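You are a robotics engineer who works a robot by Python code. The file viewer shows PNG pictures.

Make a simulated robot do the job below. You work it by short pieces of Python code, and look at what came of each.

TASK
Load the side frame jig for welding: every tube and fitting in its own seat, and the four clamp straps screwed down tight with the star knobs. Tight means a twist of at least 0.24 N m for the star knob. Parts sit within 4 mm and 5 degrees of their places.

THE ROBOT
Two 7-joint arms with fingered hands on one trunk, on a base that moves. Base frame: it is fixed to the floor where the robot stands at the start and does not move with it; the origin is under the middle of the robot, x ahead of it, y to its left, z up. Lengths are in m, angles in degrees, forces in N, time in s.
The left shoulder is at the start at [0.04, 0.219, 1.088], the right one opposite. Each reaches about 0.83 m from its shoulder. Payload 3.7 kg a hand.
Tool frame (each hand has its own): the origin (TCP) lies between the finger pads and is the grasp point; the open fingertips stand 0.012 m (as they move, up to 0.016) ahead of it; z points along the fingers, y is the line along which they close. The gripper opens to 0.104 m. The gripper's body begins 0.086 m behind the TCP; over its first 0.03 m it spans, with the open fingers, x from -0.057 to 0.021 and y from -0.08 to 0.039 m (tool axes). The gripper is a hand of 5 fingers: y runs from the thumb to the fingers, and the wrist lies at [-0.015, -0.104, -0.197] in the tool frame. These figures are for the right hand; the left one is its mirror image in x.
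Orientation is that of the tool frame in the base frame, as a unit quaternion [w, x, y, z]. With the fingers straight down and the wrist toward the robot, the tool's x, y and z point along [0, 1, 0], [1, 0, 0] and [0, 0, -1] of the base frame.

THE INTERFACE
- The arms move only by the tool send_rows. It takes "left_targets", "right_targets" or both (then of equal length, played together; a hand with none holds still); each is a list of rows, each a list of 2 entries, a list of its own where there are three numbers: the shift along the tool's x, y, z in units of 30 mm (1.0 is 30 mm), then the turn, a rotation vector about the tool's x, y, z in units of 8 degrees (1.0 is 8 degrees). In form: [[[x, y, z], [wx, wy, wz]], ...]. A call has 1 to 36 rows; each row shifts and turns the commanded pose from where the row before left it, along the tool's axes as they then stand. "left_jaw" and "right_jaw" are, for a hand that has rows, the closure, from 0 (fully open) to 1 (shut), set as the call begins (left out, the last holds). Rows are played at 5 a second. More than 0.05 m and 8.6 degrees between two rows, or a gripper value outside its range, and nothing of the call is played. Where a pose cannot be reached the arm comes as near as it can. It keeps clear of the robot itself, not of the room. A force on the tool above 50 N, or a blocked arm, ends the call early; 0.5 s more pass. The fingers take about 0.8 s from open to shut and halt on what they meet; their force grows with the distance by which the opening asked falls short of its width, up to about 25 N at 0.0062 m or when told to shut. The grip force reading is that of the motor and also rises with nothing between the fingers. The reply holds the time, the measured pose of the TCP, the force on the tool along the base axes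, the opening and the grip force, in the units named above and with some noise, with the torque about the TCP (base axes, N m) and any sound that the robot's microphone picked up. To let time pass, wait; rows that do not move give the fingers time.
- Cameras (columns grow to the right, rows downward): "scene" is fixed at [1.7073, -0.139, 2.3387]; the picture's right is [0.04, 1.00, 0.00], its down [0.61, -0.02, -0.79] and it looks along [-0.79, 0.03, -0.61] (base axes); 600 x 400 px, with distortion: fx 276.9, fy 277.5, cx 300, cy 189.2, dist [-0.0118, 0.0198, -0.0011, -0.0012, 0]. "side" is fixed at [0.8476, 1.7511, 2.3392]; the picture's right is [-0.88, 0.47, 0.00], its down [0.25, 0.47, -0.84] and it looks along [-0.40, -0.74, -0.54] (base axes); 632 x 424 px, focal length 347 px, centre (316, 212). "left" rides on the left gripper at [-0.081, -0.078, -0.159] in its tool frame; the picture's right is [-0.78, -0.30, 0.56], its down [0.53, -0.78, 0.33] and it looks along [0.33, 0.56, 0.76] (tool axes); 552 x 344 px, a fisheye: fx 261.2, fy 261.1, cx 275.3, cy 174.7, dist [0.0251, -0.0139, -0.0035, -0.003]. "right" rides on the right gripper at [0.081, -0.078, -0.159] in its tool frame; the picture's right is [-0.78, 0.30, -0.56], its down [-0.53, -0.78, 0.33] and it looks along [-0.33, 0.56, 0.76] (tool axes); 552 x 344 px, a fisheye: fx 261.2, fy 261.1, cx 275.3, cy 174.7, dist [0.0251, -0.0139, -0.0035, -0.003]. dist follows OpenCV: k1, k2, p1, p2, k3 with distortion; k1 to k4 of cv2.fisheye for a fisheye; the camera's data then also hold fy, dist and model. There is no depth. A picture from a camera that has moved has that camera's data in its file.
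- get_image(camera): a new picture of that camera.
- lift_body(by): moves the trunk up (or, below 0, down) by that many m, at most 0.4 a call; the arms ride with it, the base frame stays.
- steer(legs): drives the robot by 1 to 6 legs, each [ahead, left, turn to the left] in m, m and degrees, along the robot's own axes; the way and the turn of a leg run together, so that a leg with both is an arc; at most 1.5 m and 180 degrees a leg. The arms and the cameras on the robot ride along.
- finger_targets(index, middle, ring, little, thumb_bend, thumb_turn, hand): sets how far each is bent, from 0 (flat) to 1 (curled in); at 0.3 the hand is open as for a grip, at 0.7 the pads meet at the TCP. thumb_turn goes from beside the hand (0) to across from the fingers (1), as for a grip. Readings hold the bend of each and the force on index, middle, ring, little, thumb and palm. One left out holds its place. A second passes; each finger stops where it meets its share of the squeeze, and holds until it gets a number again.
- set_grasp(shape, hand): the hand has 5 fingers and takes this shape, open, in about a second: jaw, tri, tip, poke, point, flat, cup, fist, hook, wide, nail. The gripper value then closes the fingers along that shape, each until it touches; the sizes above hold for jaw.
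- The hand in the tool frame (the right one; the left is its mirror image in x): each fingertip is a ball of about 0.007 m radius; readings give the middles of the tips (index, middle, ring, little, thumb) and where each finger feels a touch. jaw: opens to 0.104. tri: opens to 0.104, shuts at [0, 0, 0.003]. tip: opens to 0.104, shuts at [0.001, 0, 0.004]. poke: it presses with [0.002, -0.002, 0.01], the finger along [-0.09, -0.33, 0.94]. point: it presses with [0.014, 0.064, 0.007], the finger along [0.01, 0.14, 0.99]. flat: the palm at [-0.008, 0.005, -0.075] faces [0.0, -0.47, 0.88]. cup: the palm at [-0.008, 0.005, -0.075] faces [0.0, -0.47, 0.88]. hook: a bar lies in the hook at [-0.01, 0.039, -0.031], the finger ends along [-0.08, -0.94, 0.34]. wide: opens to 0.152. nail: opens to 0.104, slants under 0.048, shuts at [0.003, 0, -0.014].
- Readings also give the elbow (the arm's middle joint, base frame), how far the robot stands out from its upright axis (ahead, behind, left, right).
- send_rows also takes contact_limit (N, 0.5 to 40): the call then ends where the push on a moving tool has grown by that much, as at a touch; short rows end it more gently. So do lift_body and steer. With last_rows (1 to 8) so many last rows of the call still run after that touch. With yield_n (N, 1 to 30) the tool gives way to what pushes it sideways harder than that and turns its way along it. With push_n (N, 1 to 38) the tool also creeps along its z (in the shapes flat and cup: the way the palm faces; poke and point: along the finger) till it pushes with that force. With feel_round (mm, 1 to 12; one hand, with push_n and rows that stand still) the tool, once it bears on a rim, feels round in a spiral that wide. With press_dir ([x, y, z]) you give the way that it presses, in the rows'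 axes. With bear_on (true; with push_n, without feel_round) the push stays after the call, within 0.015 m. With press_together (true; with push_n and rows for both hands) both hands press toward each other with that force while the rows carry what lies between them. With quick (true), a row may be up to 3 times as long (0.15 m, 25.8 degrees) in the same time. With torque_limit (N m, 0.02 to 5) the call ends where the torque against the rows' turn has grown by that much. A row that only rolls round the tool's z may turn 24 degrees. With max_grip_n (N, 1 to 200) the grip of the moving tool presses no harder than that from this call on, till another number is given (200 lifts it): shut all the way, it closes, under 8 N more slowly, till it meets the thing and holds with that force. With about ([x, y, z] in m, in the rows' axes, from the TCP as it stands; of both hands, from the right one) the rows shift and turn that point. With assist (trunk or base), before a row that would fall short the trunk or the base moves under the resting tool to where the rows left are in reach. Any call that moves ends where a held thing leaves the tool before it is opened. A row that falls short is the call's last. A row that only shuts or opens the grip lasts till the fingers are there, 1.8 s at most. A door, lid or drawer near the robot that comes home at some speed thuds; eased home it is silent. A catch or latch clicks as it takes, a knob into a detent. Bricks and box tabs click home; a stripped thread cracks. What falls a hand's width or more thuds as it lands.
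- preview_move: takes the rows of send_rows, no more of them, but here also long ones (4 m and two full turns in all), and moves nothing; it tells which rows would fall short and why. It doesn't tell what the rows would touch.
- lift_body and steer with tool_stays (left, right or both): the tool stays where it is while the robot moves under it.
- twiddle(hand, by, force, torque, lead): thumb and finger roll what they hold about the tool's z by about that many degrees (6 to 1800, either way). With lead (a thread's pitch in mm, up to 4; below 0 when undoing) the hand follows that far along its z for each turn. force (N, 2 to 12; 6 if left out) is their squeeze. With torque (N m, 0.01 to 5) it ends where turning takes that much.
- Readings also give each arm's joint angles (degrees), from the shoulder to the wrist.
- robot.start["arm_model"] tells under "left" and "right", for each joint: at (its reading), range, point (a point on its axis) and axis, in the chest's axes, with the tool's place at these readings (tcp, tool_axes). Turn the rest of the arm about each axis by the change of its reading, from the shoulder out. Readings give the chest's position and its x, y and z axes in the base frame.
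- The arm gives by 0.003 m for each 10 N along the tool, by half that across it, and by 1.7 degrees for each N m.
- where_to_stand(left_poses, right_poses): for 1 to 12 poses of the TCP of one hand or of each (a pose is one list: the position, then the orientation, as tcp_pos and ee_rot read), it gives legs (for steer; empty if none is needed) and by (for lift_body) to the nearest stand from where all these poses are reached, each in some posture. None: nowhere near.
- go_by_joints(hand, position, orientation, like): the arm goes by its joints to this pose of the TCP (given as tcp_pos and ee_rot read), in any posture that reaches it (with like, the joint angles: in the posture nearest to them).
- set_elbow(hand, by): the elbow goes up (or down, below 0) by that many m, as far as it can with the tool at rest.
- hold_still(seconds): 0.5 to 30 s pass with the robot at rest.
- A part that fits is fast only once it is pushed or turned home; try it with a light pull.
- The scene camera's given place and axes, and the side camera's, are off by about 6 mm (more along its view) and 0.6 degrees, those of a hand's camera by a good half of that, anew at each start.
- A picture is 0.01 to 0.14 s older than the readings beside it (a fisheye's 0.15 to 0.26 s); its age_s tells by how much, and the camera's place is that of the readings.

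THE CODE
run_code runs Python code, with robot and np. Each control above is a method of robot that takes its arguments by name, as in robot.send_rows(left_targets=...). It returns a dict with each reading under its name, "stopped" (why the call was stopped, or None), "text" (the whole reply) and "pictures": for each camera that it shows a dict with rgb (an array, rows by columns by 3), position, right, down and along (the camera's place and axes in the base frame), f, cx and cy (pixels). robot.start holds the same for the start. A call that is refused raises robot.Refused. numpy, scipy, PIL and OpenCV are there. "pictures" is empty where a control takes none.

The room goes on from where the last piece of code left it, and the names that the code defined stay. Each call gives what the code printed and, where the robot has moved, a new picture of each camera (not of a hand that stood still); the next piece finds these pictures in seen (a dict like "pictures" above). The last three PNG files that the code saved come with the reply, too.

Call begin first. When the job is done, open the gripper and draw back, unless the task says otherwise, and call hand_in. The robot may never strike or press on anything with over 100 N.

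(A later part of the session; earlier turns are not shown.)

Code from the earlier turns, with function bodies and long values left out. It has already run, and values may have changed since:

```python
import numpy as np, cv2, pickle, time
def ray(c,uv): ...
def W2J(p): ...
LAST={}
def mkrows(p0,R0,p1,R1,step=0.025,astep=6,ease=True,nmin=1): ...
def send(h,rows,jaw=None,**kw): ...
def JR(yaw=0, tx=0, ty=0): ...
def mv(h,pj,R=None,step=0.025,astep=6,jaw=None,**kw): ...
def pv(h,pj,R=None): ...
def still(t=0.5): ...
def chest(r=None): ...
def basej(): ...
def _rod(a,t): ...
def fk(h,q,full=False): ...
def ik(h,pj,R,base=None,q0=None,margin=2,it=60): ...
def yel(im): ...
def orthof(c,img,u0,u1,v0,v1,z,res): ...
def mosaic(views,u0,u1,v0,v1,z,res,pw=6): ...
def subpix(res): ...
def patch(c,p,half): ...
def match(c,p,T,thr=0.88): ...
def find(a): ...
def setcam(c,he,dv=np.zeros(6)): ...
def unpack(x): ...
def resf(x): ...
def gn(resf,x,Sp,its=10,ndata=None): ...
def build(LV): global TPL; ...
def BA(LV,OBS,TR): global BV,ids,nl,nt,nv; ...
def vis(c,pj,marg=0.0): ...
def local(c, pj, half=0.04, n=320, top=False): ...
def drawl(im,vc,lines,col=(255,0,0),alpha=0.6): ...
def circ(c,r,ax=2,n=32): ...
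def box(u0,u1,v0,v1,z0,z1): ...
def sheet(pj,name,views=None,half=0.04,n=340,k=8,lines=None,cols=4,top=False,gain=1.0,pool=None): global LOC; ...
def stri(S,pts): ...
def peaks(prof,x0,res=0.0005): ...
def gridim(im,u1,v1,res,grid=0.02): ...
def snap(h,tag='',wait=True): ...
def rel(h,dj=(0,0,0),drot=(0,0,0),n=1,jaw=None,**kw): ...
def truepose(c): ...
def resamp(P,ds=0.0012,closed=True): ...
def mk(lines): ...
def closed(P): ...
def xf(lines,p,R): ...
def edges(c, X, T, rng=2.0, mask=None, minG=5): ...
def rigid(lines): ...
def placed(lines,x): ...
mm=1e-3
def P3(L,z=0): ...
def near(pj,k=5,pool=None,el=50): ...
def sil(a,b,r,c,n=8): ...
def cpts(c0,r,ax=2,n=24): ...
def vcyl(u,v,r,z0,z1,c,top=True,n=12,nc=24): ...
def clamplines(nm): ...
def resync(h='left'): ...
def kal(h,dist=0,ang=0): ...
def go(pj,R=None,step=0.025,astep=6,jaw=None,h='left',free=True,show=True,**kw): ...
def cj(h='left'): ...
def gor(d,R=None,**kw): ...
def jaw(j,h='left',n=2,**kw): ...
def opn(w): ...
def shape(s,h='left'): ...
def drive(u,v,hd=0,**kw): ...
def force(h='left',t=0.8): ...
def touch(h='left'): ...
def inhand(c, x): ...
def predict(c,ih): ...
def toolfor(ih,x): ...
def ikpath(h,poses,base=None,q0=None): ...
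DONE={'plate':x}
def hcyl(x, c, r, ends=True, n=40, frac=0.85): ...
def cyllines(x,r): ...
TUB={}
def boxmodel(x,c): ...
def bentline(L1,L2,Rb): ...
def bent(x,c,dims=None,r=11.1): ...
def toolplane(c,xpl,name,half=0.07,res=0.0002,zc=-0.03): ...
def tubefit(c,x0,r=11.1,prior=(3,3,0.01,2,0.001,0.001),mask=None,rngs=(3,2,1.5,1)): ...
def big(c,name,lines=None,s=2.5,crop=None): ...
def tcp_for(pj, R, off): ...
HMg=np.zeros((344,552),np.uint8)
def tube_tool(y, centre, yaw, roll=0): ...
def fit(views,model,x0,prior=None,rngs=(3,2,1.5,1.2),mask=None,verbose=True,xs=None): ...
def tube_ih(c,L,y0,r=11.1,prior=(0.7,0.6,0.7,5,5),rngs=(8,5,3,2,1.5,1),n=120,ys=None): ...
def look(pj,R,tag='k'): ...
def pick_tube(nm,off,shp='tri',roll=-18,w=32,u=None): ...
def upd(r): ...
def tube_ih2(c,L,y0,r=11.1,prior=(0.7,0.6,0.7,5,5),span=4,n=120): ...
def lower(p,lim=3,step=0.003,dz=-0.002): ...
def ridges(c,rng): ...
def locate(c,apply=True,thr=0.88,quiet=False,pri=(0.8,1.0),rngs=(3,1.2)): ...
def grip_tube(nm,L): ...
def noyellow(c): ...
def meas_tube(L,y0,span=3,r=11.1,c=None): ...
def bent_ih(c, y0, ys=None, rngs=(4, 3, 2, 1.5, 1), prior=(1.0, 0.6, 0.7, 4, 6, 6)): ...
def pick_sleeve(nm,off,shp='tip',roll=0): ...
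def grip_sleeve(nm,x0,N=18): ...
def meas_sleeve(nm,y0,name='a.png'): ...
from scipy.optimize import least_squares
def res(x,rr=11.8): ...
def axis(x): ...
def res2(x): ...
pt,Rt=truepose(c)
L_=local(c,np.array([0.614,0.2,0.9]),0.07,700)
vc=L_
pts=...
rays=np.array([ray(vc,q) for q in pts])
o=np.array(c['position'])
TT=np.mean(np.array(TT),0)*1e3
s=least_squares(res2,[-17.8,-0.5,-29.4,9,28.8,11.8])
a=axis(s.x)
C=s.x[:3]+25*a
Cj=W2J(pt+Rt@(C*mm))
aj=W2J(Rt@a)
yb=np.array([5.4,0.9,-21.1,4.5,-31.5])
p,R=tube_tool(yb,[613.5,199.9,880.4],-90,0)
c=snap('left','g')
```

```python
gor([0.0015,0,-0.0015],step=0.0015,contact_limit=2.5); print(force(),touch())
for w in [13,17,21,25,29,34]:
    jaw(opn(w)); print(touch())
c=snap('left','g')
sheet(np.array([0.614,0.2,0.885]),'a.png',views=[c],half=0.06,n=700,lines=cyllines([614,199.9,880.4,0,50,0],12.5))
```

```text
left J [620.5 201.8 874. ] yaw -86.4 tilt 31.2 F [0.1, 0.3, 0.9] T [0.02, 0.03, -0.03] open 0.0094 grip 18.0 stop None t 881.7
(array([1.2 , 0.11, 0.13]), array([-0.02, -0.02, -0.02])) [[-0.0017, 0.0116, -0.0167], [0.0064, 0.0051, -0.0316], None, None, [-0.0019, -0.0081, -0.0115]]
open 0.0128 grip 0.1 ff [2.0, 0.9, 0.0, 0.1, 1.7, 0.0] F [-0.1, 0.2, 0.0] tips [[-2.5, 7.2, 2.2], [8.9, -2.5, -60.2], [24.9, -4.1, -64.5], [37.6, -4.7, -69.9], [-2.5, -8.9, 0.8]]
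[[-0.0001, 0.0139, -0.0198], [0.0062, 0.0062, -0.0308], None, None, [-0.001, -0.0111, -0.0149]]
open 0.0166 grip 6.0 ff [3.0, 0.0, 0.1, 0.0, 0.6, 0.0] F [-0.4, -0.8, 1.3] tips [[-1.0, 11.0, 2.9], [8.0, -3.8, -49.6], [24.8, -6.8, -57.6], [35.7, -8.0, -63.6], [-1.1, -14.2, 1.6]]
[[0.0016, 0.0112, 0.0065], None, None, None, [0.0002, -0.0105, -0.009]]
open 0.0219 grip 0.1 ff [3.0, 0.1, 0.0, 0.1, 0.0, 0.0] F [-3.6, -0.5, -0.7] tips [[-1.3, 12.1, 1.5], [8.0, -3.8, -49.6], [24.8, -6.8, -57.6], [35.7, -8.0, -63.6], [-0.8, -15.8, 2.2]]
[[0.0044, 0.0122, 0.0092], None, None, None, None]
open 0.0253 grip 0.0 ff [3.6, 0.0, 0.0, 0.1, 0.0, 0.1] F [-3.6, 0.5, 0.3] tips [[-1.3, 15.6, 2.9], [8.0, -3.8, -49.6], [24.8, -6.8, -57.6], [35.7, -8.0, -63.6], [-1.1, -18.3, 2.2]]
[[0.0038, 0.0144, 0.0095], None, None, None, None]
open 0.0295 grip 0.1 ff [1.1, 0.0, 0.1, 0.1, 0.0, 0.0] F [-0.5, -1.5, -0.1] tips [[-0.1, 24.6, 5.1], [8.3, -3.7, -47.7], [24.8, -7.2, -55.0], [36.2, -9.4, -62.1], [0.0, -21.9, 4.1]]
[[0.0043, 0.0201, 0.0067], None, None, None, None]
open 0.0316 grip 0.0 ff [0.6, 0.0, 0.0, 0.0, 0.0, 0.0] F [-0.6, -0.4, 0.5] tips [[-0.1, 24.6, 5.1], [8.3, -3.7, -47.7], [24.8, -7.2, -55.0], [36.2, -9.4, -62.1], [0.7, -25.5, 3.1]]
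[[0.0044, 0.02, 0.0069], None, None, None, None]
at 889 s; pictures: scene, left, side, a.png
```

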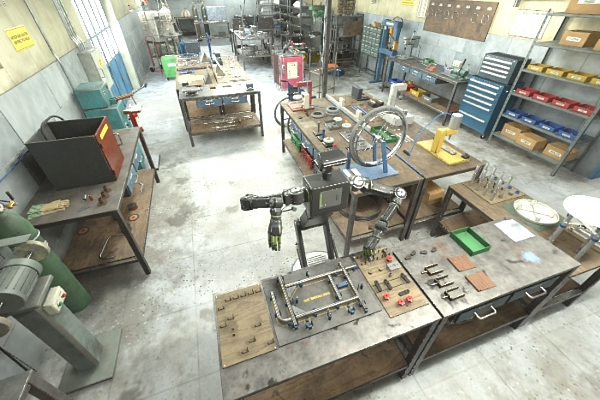

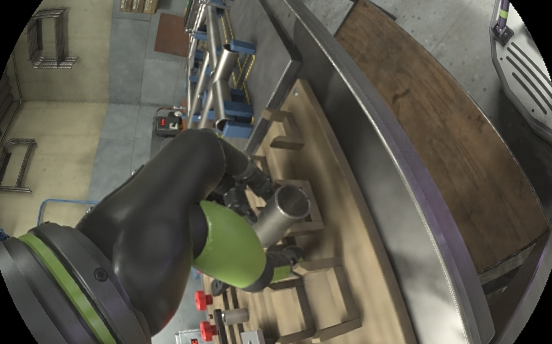

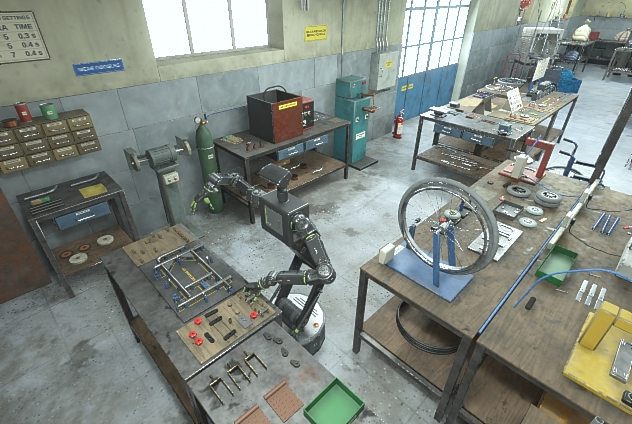

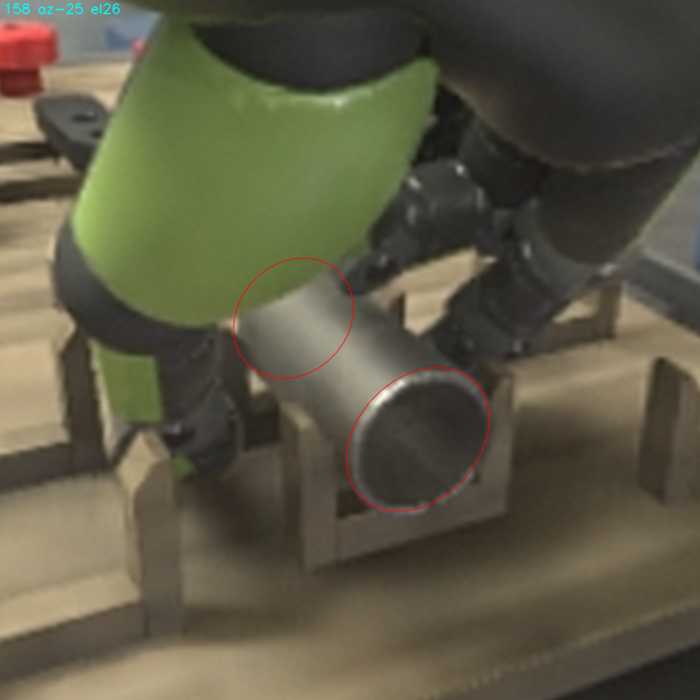

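```python
jaw(opn(38)); print(touch())
gor([-0.003,0,0.006],step=0.002,contact_limit=4); print(touch())
gor([-0.002,0,0.04],step=0.006,contact_limit=4)
go([0.61,0.2,0.95],JR(-90))
c=snap('left','v'); locate(c)
x=tubefit(c,[614,199.9,880.4,0,50,0],r=12.5,mask=HMg,rngs=(2,1.5,1)); print(x)
sheet(np.array(x[:3])*mm,'a.png',views=[c],half=0.06,n=640,lines=cyllines(x,12.5)+[[q] for q in hcyl(x,c,12.5,n=12)[0]])
print(robot.start['text'][:3000])
```

```text
open 0.037 grip 0.1 ff [0.1, 0.0, 0.0, 0.1, 0.0, 0.0] F [0.3, 0.1, 0.3] tips [[0.1, 26.2, 4.2], [8.3, -4.5, -46.5], [24.8, -7.2, -55.0], [36.2, -9.4, -62.1], [-0.6, -27.1, 3.1]]
None
left J [618.8 201.7 877.6] yaw -86.1 tilt 31.3 F [-0.6, 0.2, -0.2] T [-0.03, 0.0, 0.0] open 0.0374 grip 0.1 stop None t 891.3
None
left J [615.4 202.2 918.9] yaw -86.1 tilt 31.3 F [0.4, 0.6, -0.9] T [-0.04, 0.0, 0.05] open 0.0374 grip 0.0 stop None t 893.6
left J [609.1 198.  950.1] yaw -89.9 tilt 0.2 F [0.0, 0.3, 0.2] T [0.02, 0.01, 0.0] open 0.0374 grip 0.1 stop None t 896.1
loc n 2 0 tcp err [-0.36 -0.   -0.11] rot [ 0.    0.01 -0.01] res 0.16
fit [612.01 200.32 880.4   -0.33  50.     0.  ] n 132 med 0.17
[612.0064 200.3244 880.4     -0.3272  50.       0.    ]
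clock: 0.0
left_tcp_pos: [0.5292, 0.3081, 1.1676]
left_ee_rot: [0.0, 0.707, 0.707, 0.0]
left_wrist_force: [0.3, 0.3, -0.6]
left_torque: [-0.01, 0.03, 0.0]
left_opening: 0.1036
left_grip_force: 0.1
left_shape: jaw
left_bend: [0.3, 0.3, 0.3, 0.3, 0.3, 0.97]
left_finger forces: [0.0, 0.0, 0.1, 0.1, 0.1, 0.0]
left_fingertips: [[-0.0058, 0.0577, 0.0025], [0.0108, 0.0587, 0.004], [0.028, 0.0599, -0.0003], [0.0427, 0.0577, -0.0185], [0.0, -0.0596, 0.0016]]
left_joint angles: [93.8, 40.0, -35.1, 83.3, 58.4, -115.3, 23.6]
left_elbow: [0.289, 0.4151, 1.1205]
right_tcp_pos: [0.4962, -0.1433, 1.1287]
right_ee_rot: [0.0, 0.707, 0.707, 0.0]
right_wrist_force: [-0.1, 0.6, 0.5]
right_torque: [0.01, 0.02, -0.04]
right_opening: 0.1035
right_grip_force: 0.1
right_shape: jaw
right_bend: [0.3, 0.3, 0.3, 0.3, 0.3, 0.97]
right_finger forces: [0.0, 0.0, 0.0, 0.0, 0.1, 0.1]
right_fingertips: [[0.0052, 0.0572, 0.0034], [-0.0107, 0.0588, 0.0037], [-0.0284, 0.0594, -0.0001], [-0.0431, 0.057, -0.0192], [-0.0002, -0.0581, 0.0012]]
right_joint angles: [102.3, 33.8, -59.2, 98.6, 71.4, -108.3, 56.3]
right_elbow: [0.3071, -0.3825, 1.1563]
trunk travel left (down, up): [-0.325, 0.146]
robot x, y, heading: [0.0032, 0.0009, 0.0]
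stands out: [0.605, 0.386, 0.492, 0.457]
chest position: [0.003, 0.0008, 1.0879]
chest axes: [[1.0, 0.0, -0.0022], [0.0, 1.0, -0.0005], [0.0022, 0.0005, 1.0]]
at 897 s; pictures: scene, left, side, a.png
```

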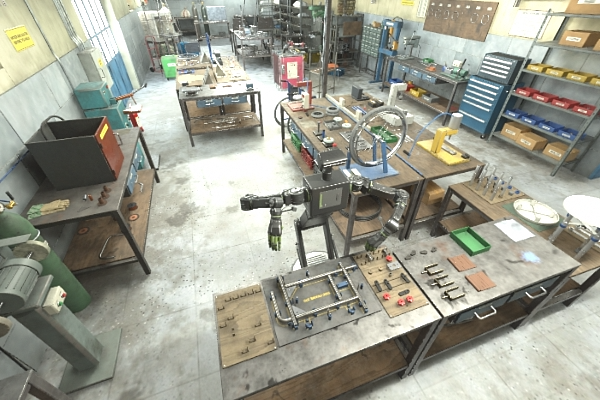

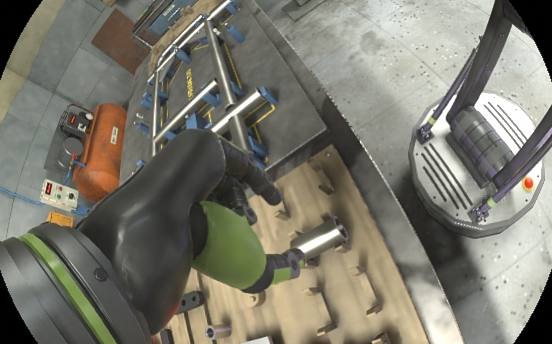

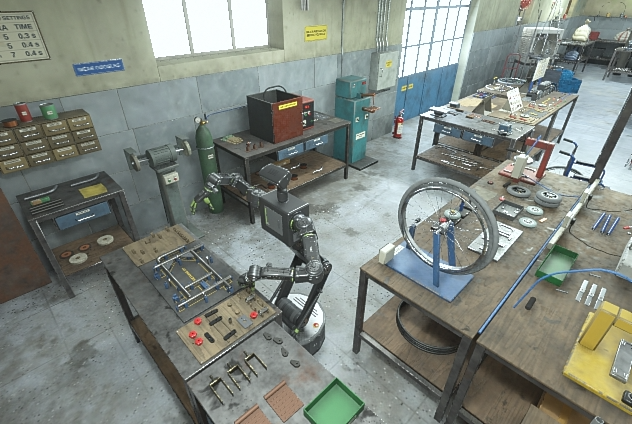

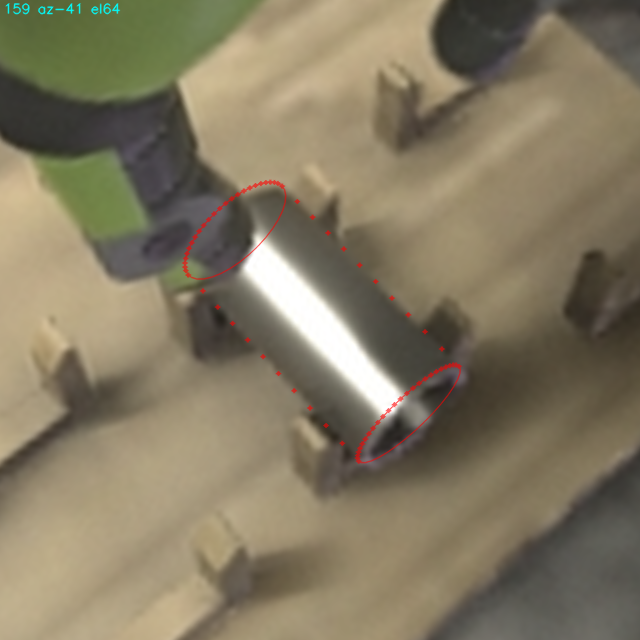

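```python
def tips(): return np.round(np.array(LAST['left_fingertips'])*1e3,1)
pg=tcp_for(np.array([609.6,200.2,880.2])*mm,JR(-90),[0,0,3.3])
go(pg+[0,0,0.03],JR(-90),jaw=opn(35)); go(pg,step=0.004,contact_limit=3); print(force(),touch())
jaw(opn(30)); jaw(1.0,max_grip_n=8,n=3); print(touch()); still(1.0); print(tips()[[0,4]],touch(),force())
c1=snap('left','g'); x1=tubefit(c1,[612,200.2,880.2,0,50,0],r=12.5,mask=HMg,rngs=(2,1.5,1)); ih=inhand(c1,x1[:4]); print(ih[0]*1e3)
sheet(x1[:3]*mm,'a.png',views=[c1],half=0.06,n=640,lines=cyllines(x1,12.5))
```

```text
left J [608.7 200.3 913.5] yaw -89.9 tilt 0.2 F [0.3, -0.5, 0.2] T [-0.03, 0.02, 0.01] open 0.0338 grip 0.1 stop None t 897.5
left J [609.1 200.5 882.5] yaw -89.9 tilt 0.3 F [0.1, 0.6, 0.6] T [0.02, -0.01, 0.0] open 0.0347 grip 0.0 stop None t 900.1
(array([ 0.1 , -0.21,  0.02]), array([-0.01, -0.01, -0.01])) None
open 0.0269 grip 1.7 ff [1.6, 0.0, 0.0, 0.0, 1.7, 0.0] F [0.0, 0.1, -0.1] tips [[-1.4, 17.8, 3.3], [8.5, -4.2, -54.1], [24.6, -6.7, -59.9], [35.6, -6.6, -66.6], [-0.4, -19.0, 2.0]]
open 0.023 grip 8.1 ff [6.7, 0.0, 0.0, 0.1, 6.5, 0.0] F [-0.2, -0.4, -0.4] tips [[1.3, 17.7, 3.5], [8.6, -1.9, -57.5], [25.3, -4.1, -64.9], [36.9, -5.8, -70.2], [-0.1, -18.5, 3.2]]
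[[0.0001, 0.0121, 0.0025], None, None, None, [0.0009, -0.0126, 0.0031]]
[[  1.3  17.7   3.5]
 [ -0.1 -18.5   3.2]] [[0.0007, 0.0124, 0.003], None, None, None, [-0.0003, -0.0131, 0.0032]] (array([-0.1 , -0.16,  0.13]), array([-0.  , -0.01,  0.02]))
fit [610.67 200.02 880.2   -1.88  50.     0.  ] n 32 med 0.44
[ 2.1199 -0.6436  1.4057]
at 905 s; pictures: scene, left, side, a.png
```

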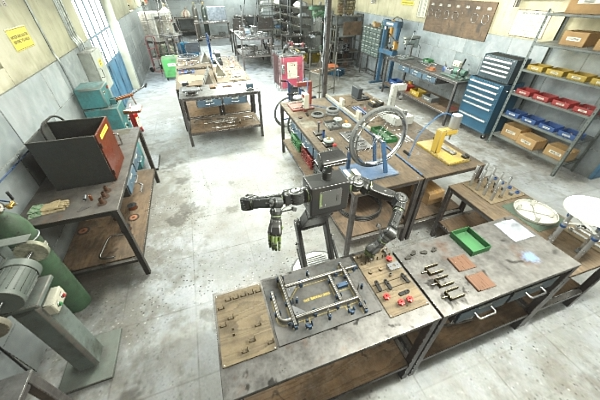

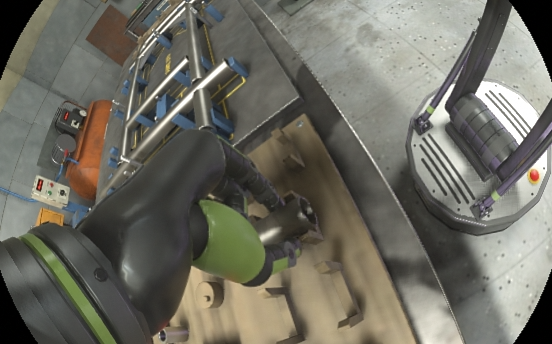

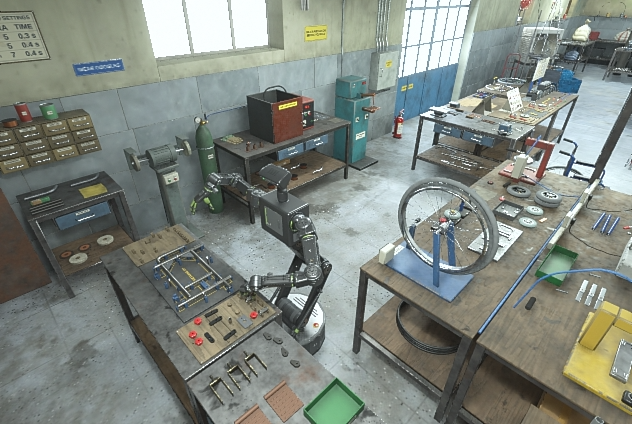

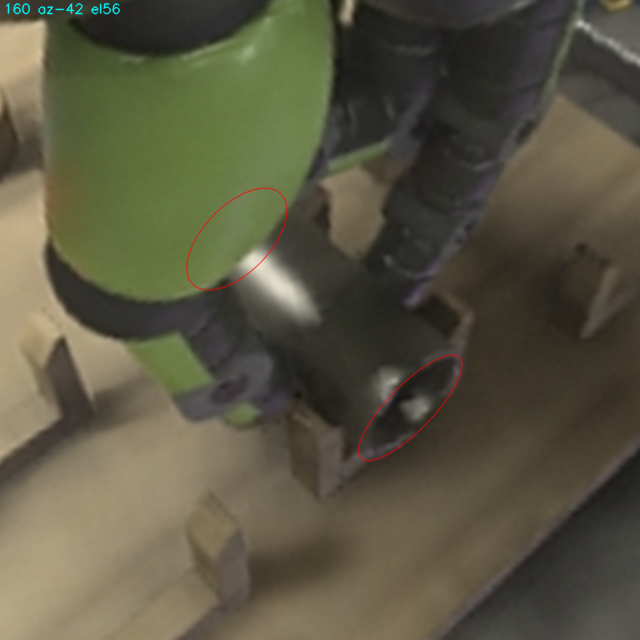

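```python
gor([0,0,0.022],step=0.003); print(force(),touch())
y=meas_sleeve('sB',[2.5,0,2.5,0,0]); print(y)
if abs(y[4])<8 and abs(touch()[0][2])<0.007:
    gor([0,0,0.085],step=0.012); print(touch())
```

```text
left J [607.9 200.1 905. ] yaw -89.9 tilt 0.2 F [-0.8, -0.2, -0.5] T [0.0, 0.03, 0.01] open 0.0232 grip 8.1 stop None t 907.6
(array([ 0.03,  0.16, -0.46]), array([-0.01, -0.04, -0.02])) [[0.0, 0.0135, 0.0035], None, None, None, [0.0, -0.0116, 0.003]]
loc n 2 0 tcp err [-0.4  -0.   -0.15] rot [ 0.    0.01 -0.01] res 0.09
[[0.0001, 0.0134, 0.0032], None, None, None, [0.0001, -0.0122, 0.0032]]
fit [ 2.41  0.29  2.77  0.55 -1.1 ] n 24 med 0.29
[609.8 199.7 901.9  -0.5  50.   -1.1]
[ 2.4149  0.2878  2.765   0.5501 -1.099 ]
left J [609.2 200.9 989.7] yaw -89.9 tilt 0.3 F [0.2, 0.1, -0.2] T [0.03, 0.0, -0.01] open 0.0215 grip 8.2 stop None t 911.2
[[-0.0013, 0.013, 0.0032], None, None, None, [-0.0004, -0.0114, 0.0026]]
at 911 s; pictures: scene, left, side, a.png
```

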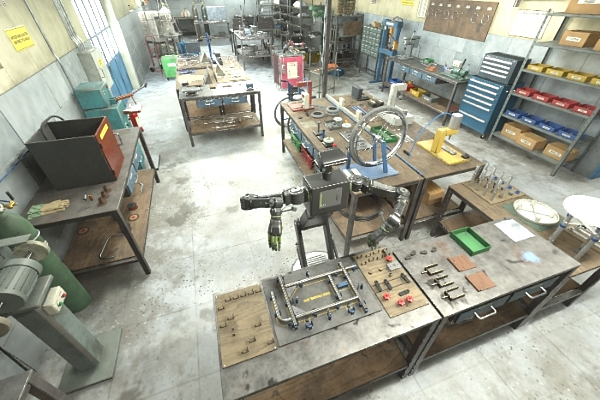

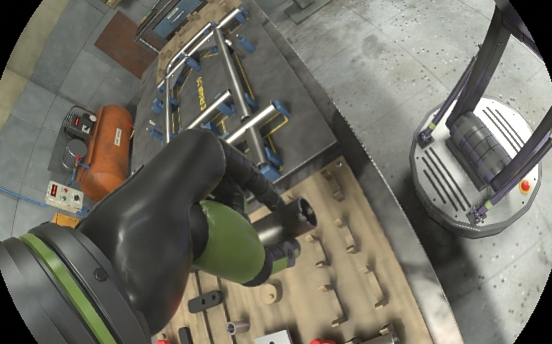

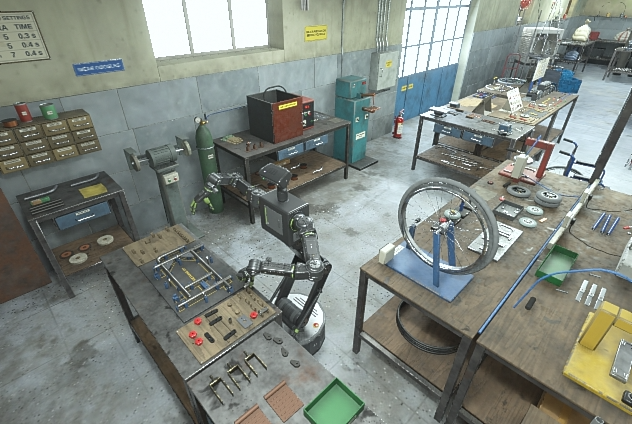

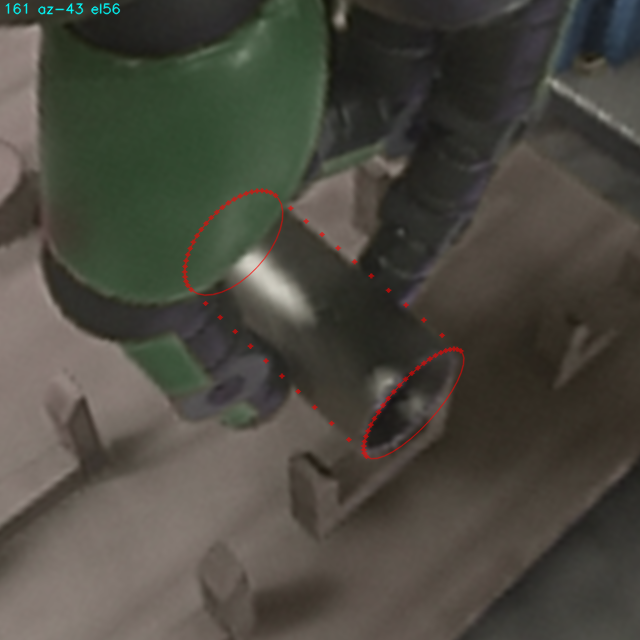

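```python
drive(0.222,-0.09,0); drive(0.222,-0.09,-27); print(cj(),touch())
p,R=tube_tool(y,[890.8,-88.7,889.9],-90,0); print(p)
go(p+[0,0,0.095],R); go(p+[0,0,0.03],R,step=0.012); print(LAST['left_joint angles'])
y2=meas_sleeve('sB',y); print(y2)
```

```text
base [ 0.2207 -0.0892 -0.0297] None
base [  0.2176  -0.0938 -26.5297] None
[ 0.664  -0.1316  0.9902] [[-0.0002, 0.012, 0.0029], None, None, None, [0.0006, -0.0127, 0.003]]
[ 0.8883 -0.0884  0.8927]
left J [887.  -88.9 988.8] yaw -89.4 tilt 1.1 F [-0.1, -0.3, -0.5] T [-0.02, 0.02, -0.03] open 0.0216 grip 7.7 stop None t 919.3
left J [888.5 -88.8 921.6] yaw -89.4 tilt 1.1 F [-0.5, 0.1, -1.0] T [0.02, 0.0, 0.01] open 0.0215 grip 8.1 stop None t 921.2
[73.3, 45.8, -75.4, 57.3, 110.3, -64.1, -61.3]
loc n 177 4 tcp err [-0.1   0.36  0.7 ] rot [-0.01  0.03  0.01] res 0.04
[[0.0003, 0.012, 0.0032], None, None, None, [0.0002, -0.013, 0.0029]]
fit [ 1.31 -0.54  2.95 -0.6  -0.31] n 27 med 0.29
[889.6 -87.9 919.8   1.2  50.    0.7]
[ 1.3076 -0.5441  2.9546 -0.6041 -0.3112]
at 922 s; pictures: scene, right, left, side, a.png
```

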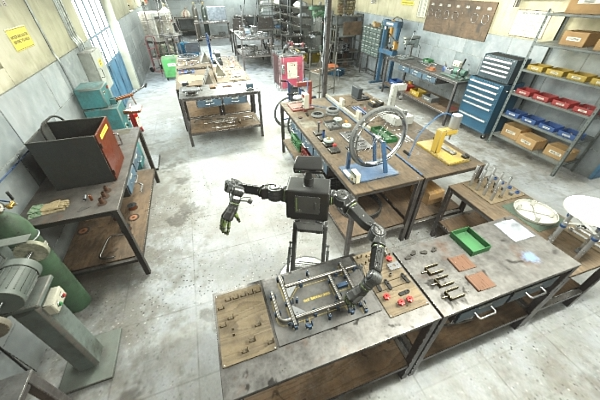

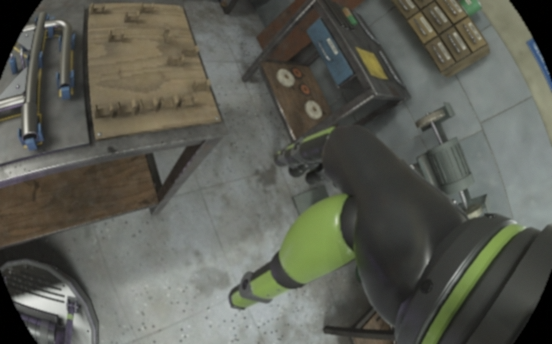

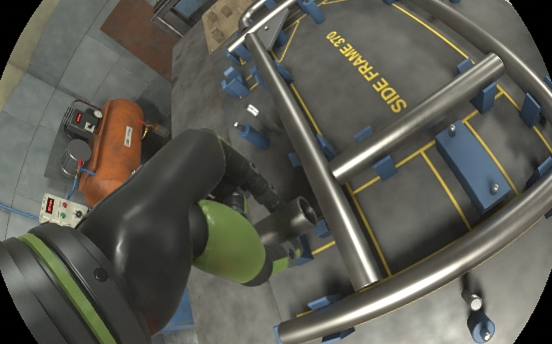

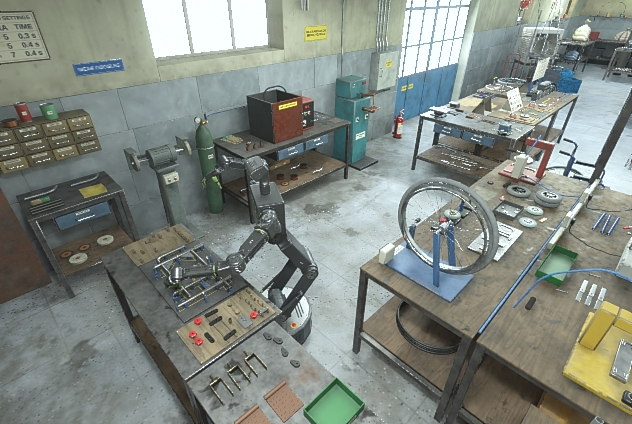

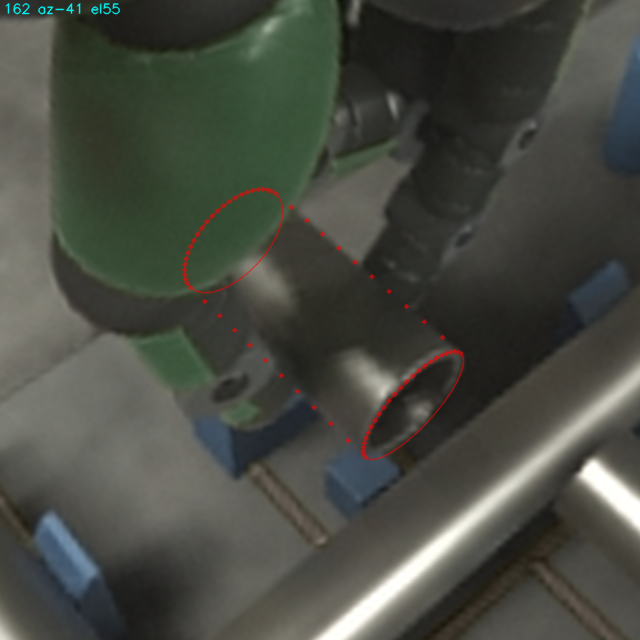

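```python
ya=(y+y2*2)/3
p,R=tube_tool(ya,[891.2,-88.7,889.9],-90,0); p=p-[0,0.0003,0.0003]; print(p)
go(p+[0,0,0.022],R,step=0.003,contact_limit=3,free=False)
y3=meas_sleeve('sB',y2); print(y3)
```

```text
[ 0.8895 -0.0893  0.8925]
left J [890.4 -89.4 914.3] yaw -90.4 tilt 0.8 F [1.0, 0.2, -0.4] T [0.0, 0.02, -0.02] open 0.0215 grip 7.8 stop None t 923.2
loc n 168 4 tcp err [ 0.26  1.32 -0.12] rot [ 0.    0.01 -0.08] res 0.04
[[-0.0005, 0.0117, 0.0029], None, None, None, [0.0004, -0.0133, 0.0036]]
fit [ 1.13  0.11  2.5  -2.64  0.18] n 23 med 0.32
[891.9 -87.9 912.    2.2  50.    0.9]
[ 1.1259  0.1137  2.5028 -2.6364  0.1752]
at 924 s; pictures: scene, left, side, a.png
```

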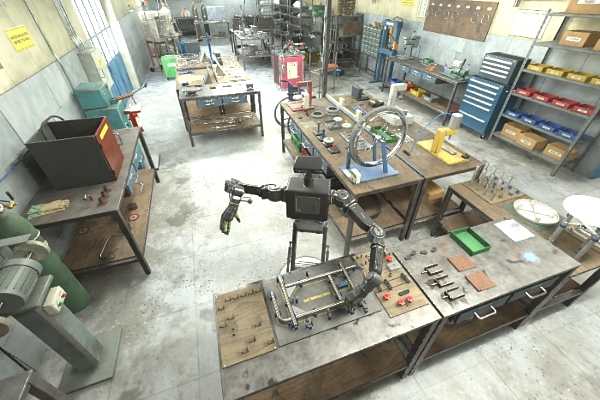

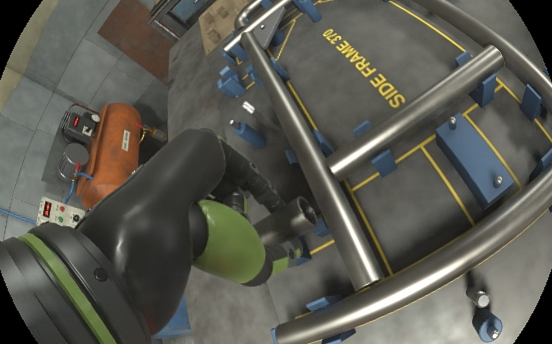

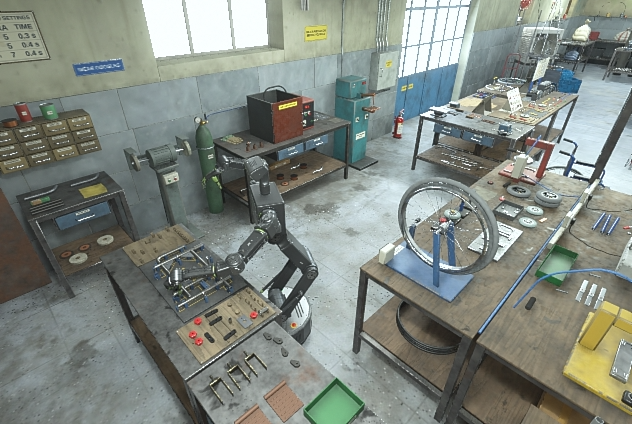

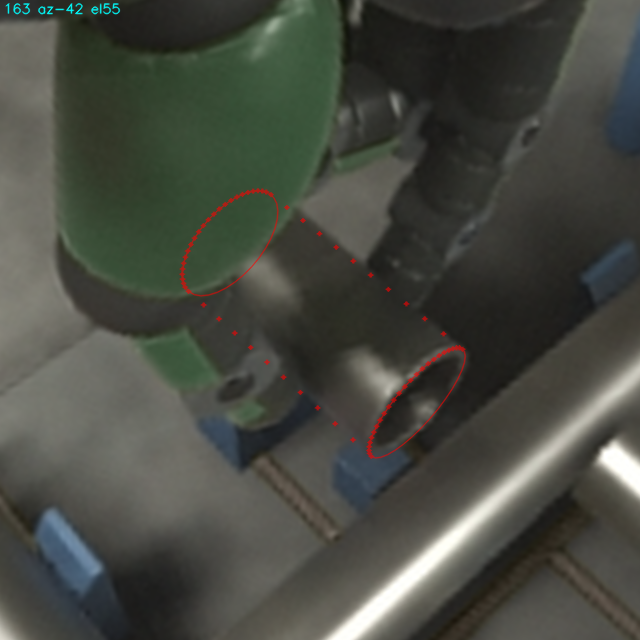

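```python
p=p+[-0.0005,-0.0006,0]
lower(p,lim=2.5,step=0.002)
y4=meas_sleeve('sB',y3); print(y4)
```

```text
STOPPED: stopped in row 15 (left hand): the force on the tool changed by as much as was asked; the commanded pose now lies on the row's line, as far along as the tool got
left J [888.1 -89.5 892. ] yaw -90.4 tilt 0.7 F [-0.2, 1.1, 0.8] T [0.03, 0.03, 0.04] open 0.022 grip 7.6 stop stopped in row 15 (left hand): the force on the tool changed by as much as was asked; the commanded pose now lies on the row's line, as far along as the tool got t 927.3
(array([0.17, 1.15, 0.88]), array([-0.01, -0.01,  0.03])) [[0.0003, 0.0114, 0.0032], None, None, None, [-0.0001, -0.013, 0.0029]]
loc n 155 4 tcp err [-0.24  0.13  0.68] rot [-0.06  0.03  0.  ] res 0.07
[[-0.0012, 0.0114, 0.0035], None, None, None, [-0.0001, -0.0134, 0.0033]]
fit [ 2.32 -1.33  2.55 -6.27 -1.93] n 14 med 0.32
[890.2 -87.9 890.1   5.9  50.   -1.3]
[ 2.3214 -1.3333  2.5481 -6.2652 -1.927 ]
at 929 s; pictures: scene, left, side, a.png
```

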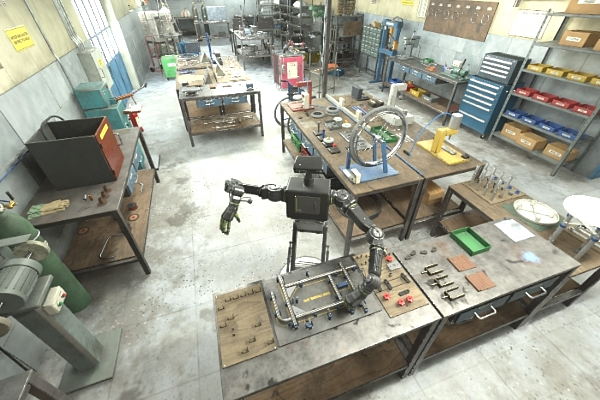

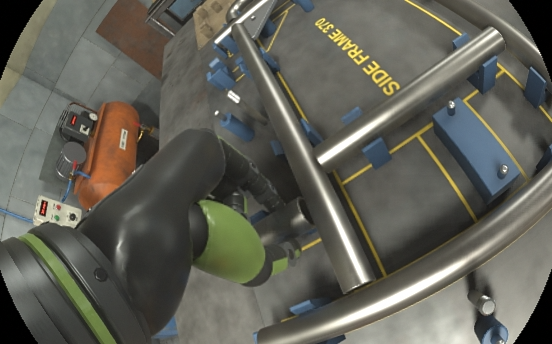

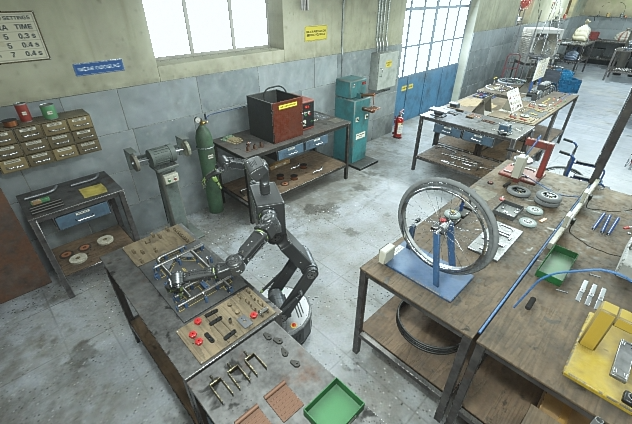

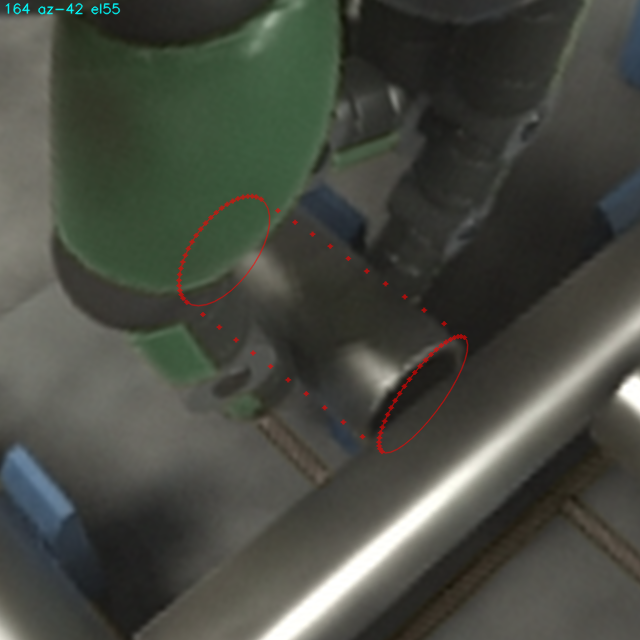

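```python
jaw(opn(29)); jaw(opn(36)); print(force(),touch())
gor([0,0,0.03],step=0.005,contact_limit=4); gor([0,0,0.04])
c=snap('left','v'); locate(c); noyellow(c)
gor([0.03,-0.03,0.01]); c2=snap('left','v'); locate(c2); noyellow(c2)
for cc in [c,c2]:
    x=tubefit(cc,[890.8,-88.7,889.9,0,50,0],r=12.5,mask=HMg,rngs=(2,1.5,1))
DONE['sB']=x
sheet(np.array(x[:3])*mm,'a.png',views=[c,c2],half=0.05,n=560,lines=cyllines(x,12.5)+[[q] for q in hcyl(x,c,12.5,n=12)[0]],cols=2)
```

```text
open 0.0306 grip 0.0 ff [0.1, 0.1, 0.0, 0.1, 0.0, 0.0] F [0.9, 0.6, -0.3] tips [[0.9, 21.1, 4.1], [8.8, -3.7, -50.6], [24.4, -7.1, -59.0], [37.1, -7.4, -63.7], [-0.1, -22.8, 3.1]]
open 0.0358 grip 0.0 ff [0.0, 0.0, 0.0, 0.1, 0.1, 0.0] F [0.1, -0.5, 0.0] tips [[-0.1, 25.5, 3.7], [7.7, -5.0, -47.4], [24.8, -7.0, -55.0], [35.3, -8.4, -62.2], [0.5, -25.3, 2.4]]
(array([-0.16,  0.33, -0.23]), array([-0.02,  0.02, -0.02])) None
left J [888.  -90.1 922.5] yaw -90.3 tilt 0.9 F [-0.2, -0.4, 0.5] T [0.0, -0.02, 0.04] open 0.0358 grip 0.0 stop None t 933.5
left J [889.4 -88.3 962.2] yaw -90.5 tilt 0.7 F [0.2, 1.3, 0.1] T [0.02, 0.01, -0.02] open 0.0362 grip 0.1 stop None t 935.0
loc n 192 4 tcp err [-0.59 -0.51 -2.2 ] rot [-0.01  0.01 -0.07] res 0.05
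left J [ 919.4 -119.6  971.3] yaw -90.4 tilt 0.6 F [-0.5, 1.1, 0.6] T [0.0, 0.01, -0.01] open 0.0362 grip 0.0 stop None t 936.3
loc n 146 5 tcp err [-0.42  2.04  1.25] rot [-0.01  0.03 -0.02] res 0.05
fit [891.14 -89.33 889.9   -0.12  50.    -0.  ] n 142 med 0.14
fit [891.26 -89.24 889.9    0.03  50.     0.  ] n 201 med 0.21
at 937 s; pictures: scene, left, side, a.png
```

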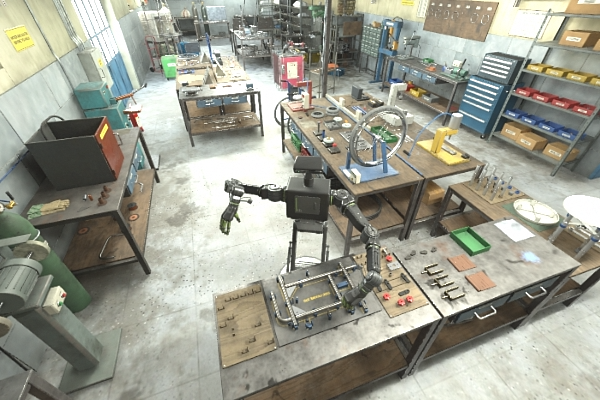

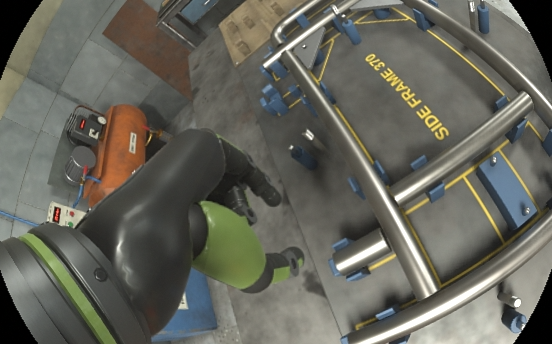

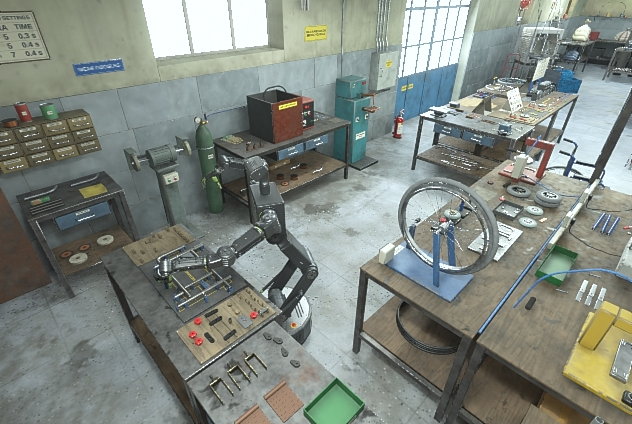

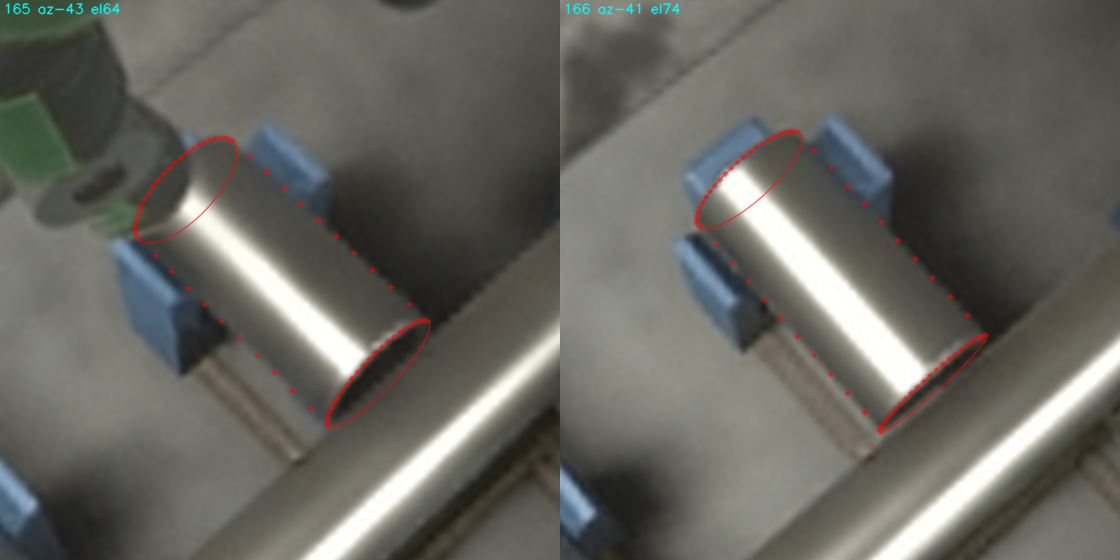

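```python
go([0.68,-0.13,0.99],JR(-115))
drive(0.22,-0.09,0); drive(0.22,0.17,0); print(cj())
def pick2(nm,off=-3.5):
    t=TUB[nm]
    pg=tcp_for(np.array([t[0]+off,t[1],880.2])*mm,JR(-90),[0,0,3.6])
    go(pg+[0,0,0.09],JR(-90),jaw=opn(35)); go(pg+[0,0,0.03],JR(-90)); go(pg,step=0.004,contact_limit=3); print(force(),touch())
    c0=snap('left','g'); x0=tubefit(c0,[t[0],t[1],880.2,0,50,0],r=12.5,mask=HMg,rngs=(2,1.5,1)); print(inhand(c0,x0[:4])[0]*1e3)
    sheet(x0[:3]*mm,'a.png',views=[c0],half=0.06,n=640,lines=cyllines(x0,12.5))
pick2('sD')
```

```text
left J [ 680.3 -131.8  990.9] yaw -114.9 tilt 0.2 F [-0.3, -0.4, 0.0] T [0.03, 0.0, 0.02] open 0.0362 grip 0.0 stop None t 939.6
base [ 0.2225 -0.0845  0.3703] None
base [ 0.2226  0.1714 -0.2297] None
[0.6501 0.3449 0.9893]
left J [610.1 323.8 975.7] yaw -89.9 tilt 0.1 F [-0.3, -0.4, 0.2] T [0.02, 0.03, 0.05] open 0.0362 grip 0.0 stop None t 945.5
left J [609.9 323.4 913.6] yaw -90.0 tilt 0.2 F [0.4, 0.5, 0.7] T [0.01, -0.01, 0.0] open 0.0362 grip 0.1 stop None t 947.1
left J [609.  323.9 885.3] yaw -90.0 tilt 0.2 F [0.4, -0.7, -0.1] T [-0.01, -0.01, -0.01] open 0.0362 grip 0.0 stop None t 949.3
(array([-0.02,  0.21,  0.16]), array([-0.02, -0.02,  0.05])) None
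fit [613.92 324.51 880.2    1.26  50.     0.  ] n 32 med 0.51
[ 3.9116 -0.8     3.115 ]
at 951 s; pictures: scene, right, left, side, a.png
```

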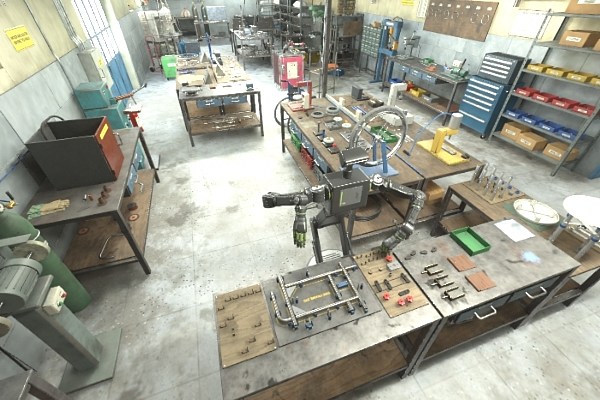

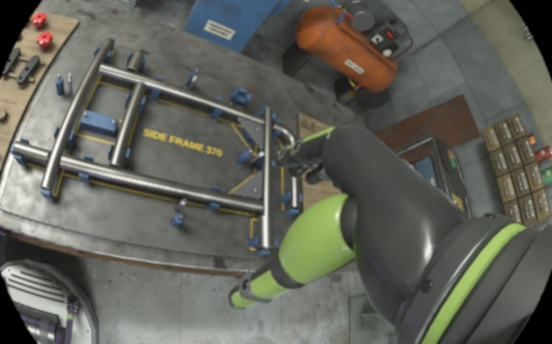

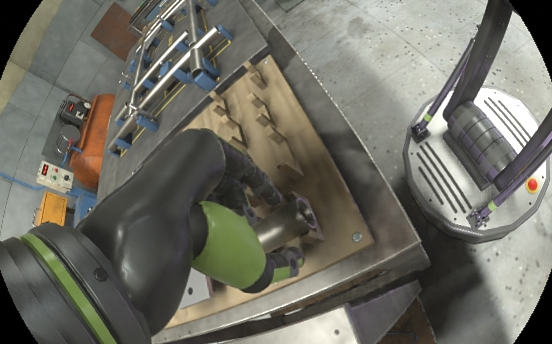

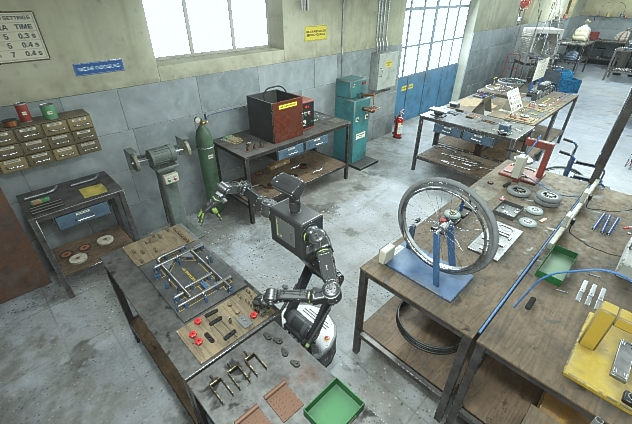

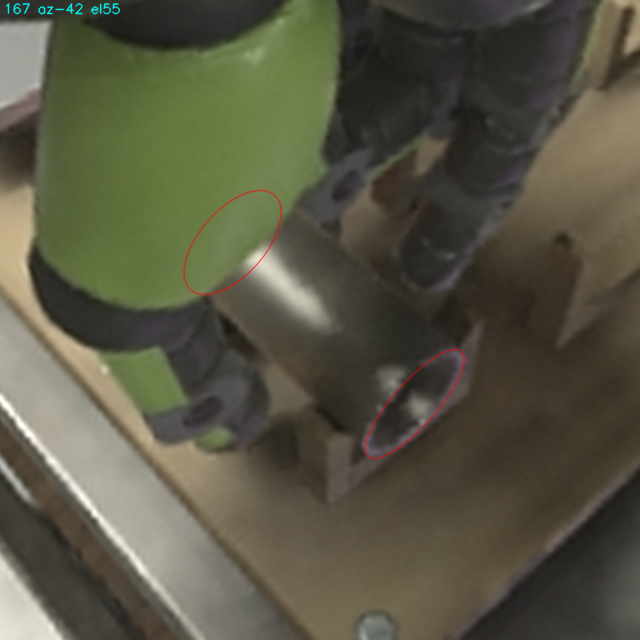

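```python
jaw(opn(30)); jaw(1.0,max_grip_n=8,n=3); still(1.0); print(tips()[[0,4]],touch(),force())
t=touch()
if abs(t[0][0])<0.004 and abs(t[4][0])<0.004 and abs(t[0][2]-0.003)<0.002:
    gor([0,0,0.022],step=0.003); print(force(),touch())
    y=meas_sleeve('sD',[3.5,0,3,0,0]); print(y)
    if abs(y[4])<8 and abs(touch()[0][2])<0.007:
        gor([0,0,0.085],step=0.012); print(touch())
```

```text
open 0.0277 grip 0.1 ff [0.1, 0.0, 0.1, 0.0, 0.0, 0.1] F [0.4, 0.8, -0.3] tips [[-0.4, 22.6, 3.4], [8.8, -3.9, -47.1], [24.8, -7.0, -55.0], [36.7, -7.6, -60.4], [0.5, -22.7, 2.8]]
open 0.0189 grip 8.2 ff [8.1, 0.0, 0.0, 0.0, 8.1, 0.0] F [0.4, 0.2, -0.5] tips [[-0.4, 15.9, 4.0], [8.6, -4.5, -55.2], [24.3, -6.6, -61.8], [36.1, -7.0, -68.6], [0.3, -18.4, 2.8]]
[[ -0.4  15.9   4. ]
 [  0.3 -18.4   2.8]] [[0.0007, 0.0105, 0.0043], None, None, None, [-0.0001, -0.0131, 0.003]] (array([0.24, 0.21, 0.13]), array([0.01, 0.02, 0.  ]))
left J [610.4 323.5 906. ] yaw -90.0 tilt 0.2 F [0.5, -0.1, -0.3] T [-0.01, 0.03, -0.02] open 0.019 grip 8.0 stop None t 957.7
(array([ 0.42,  0.03, -0.44]), array([ 0.03, -0.01, -0.02])) [[0.0002, 0.0116, 0.0037], None, None, None, [-0.0004, -0.0137, 0.0028]]
loc n 0 0 tcp err [0. 0. 0.] rot [0. 0. 0.] res None
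[[-0.0008, 0.0123, 0.0039], None, None, None, [0.0006, -0.0136, 0.0019]]
fit [ 4.03 -0.98  3.09  1.47 -0.08] n 19 med 0.24
[614.4 324.5 902.8  -1.5  50.    0.1]
[ 4.0309 -0.9813  3.0944  1.4725 -0.0785]
left J [607.6 323.3 991.7] yaw -90.0 tilt 0.2 F [0.2, 0.4, -0.7] T [0.0, 0.02, 0.0] open 0.019 grip 8.4 stop None t 961.3
[[0.0006, 0.0117, 0.0039], None, None, None, [-0.0004, -0.0129, 0.0029]]
at 961 s; pictures: scene, left, side, a.png
```

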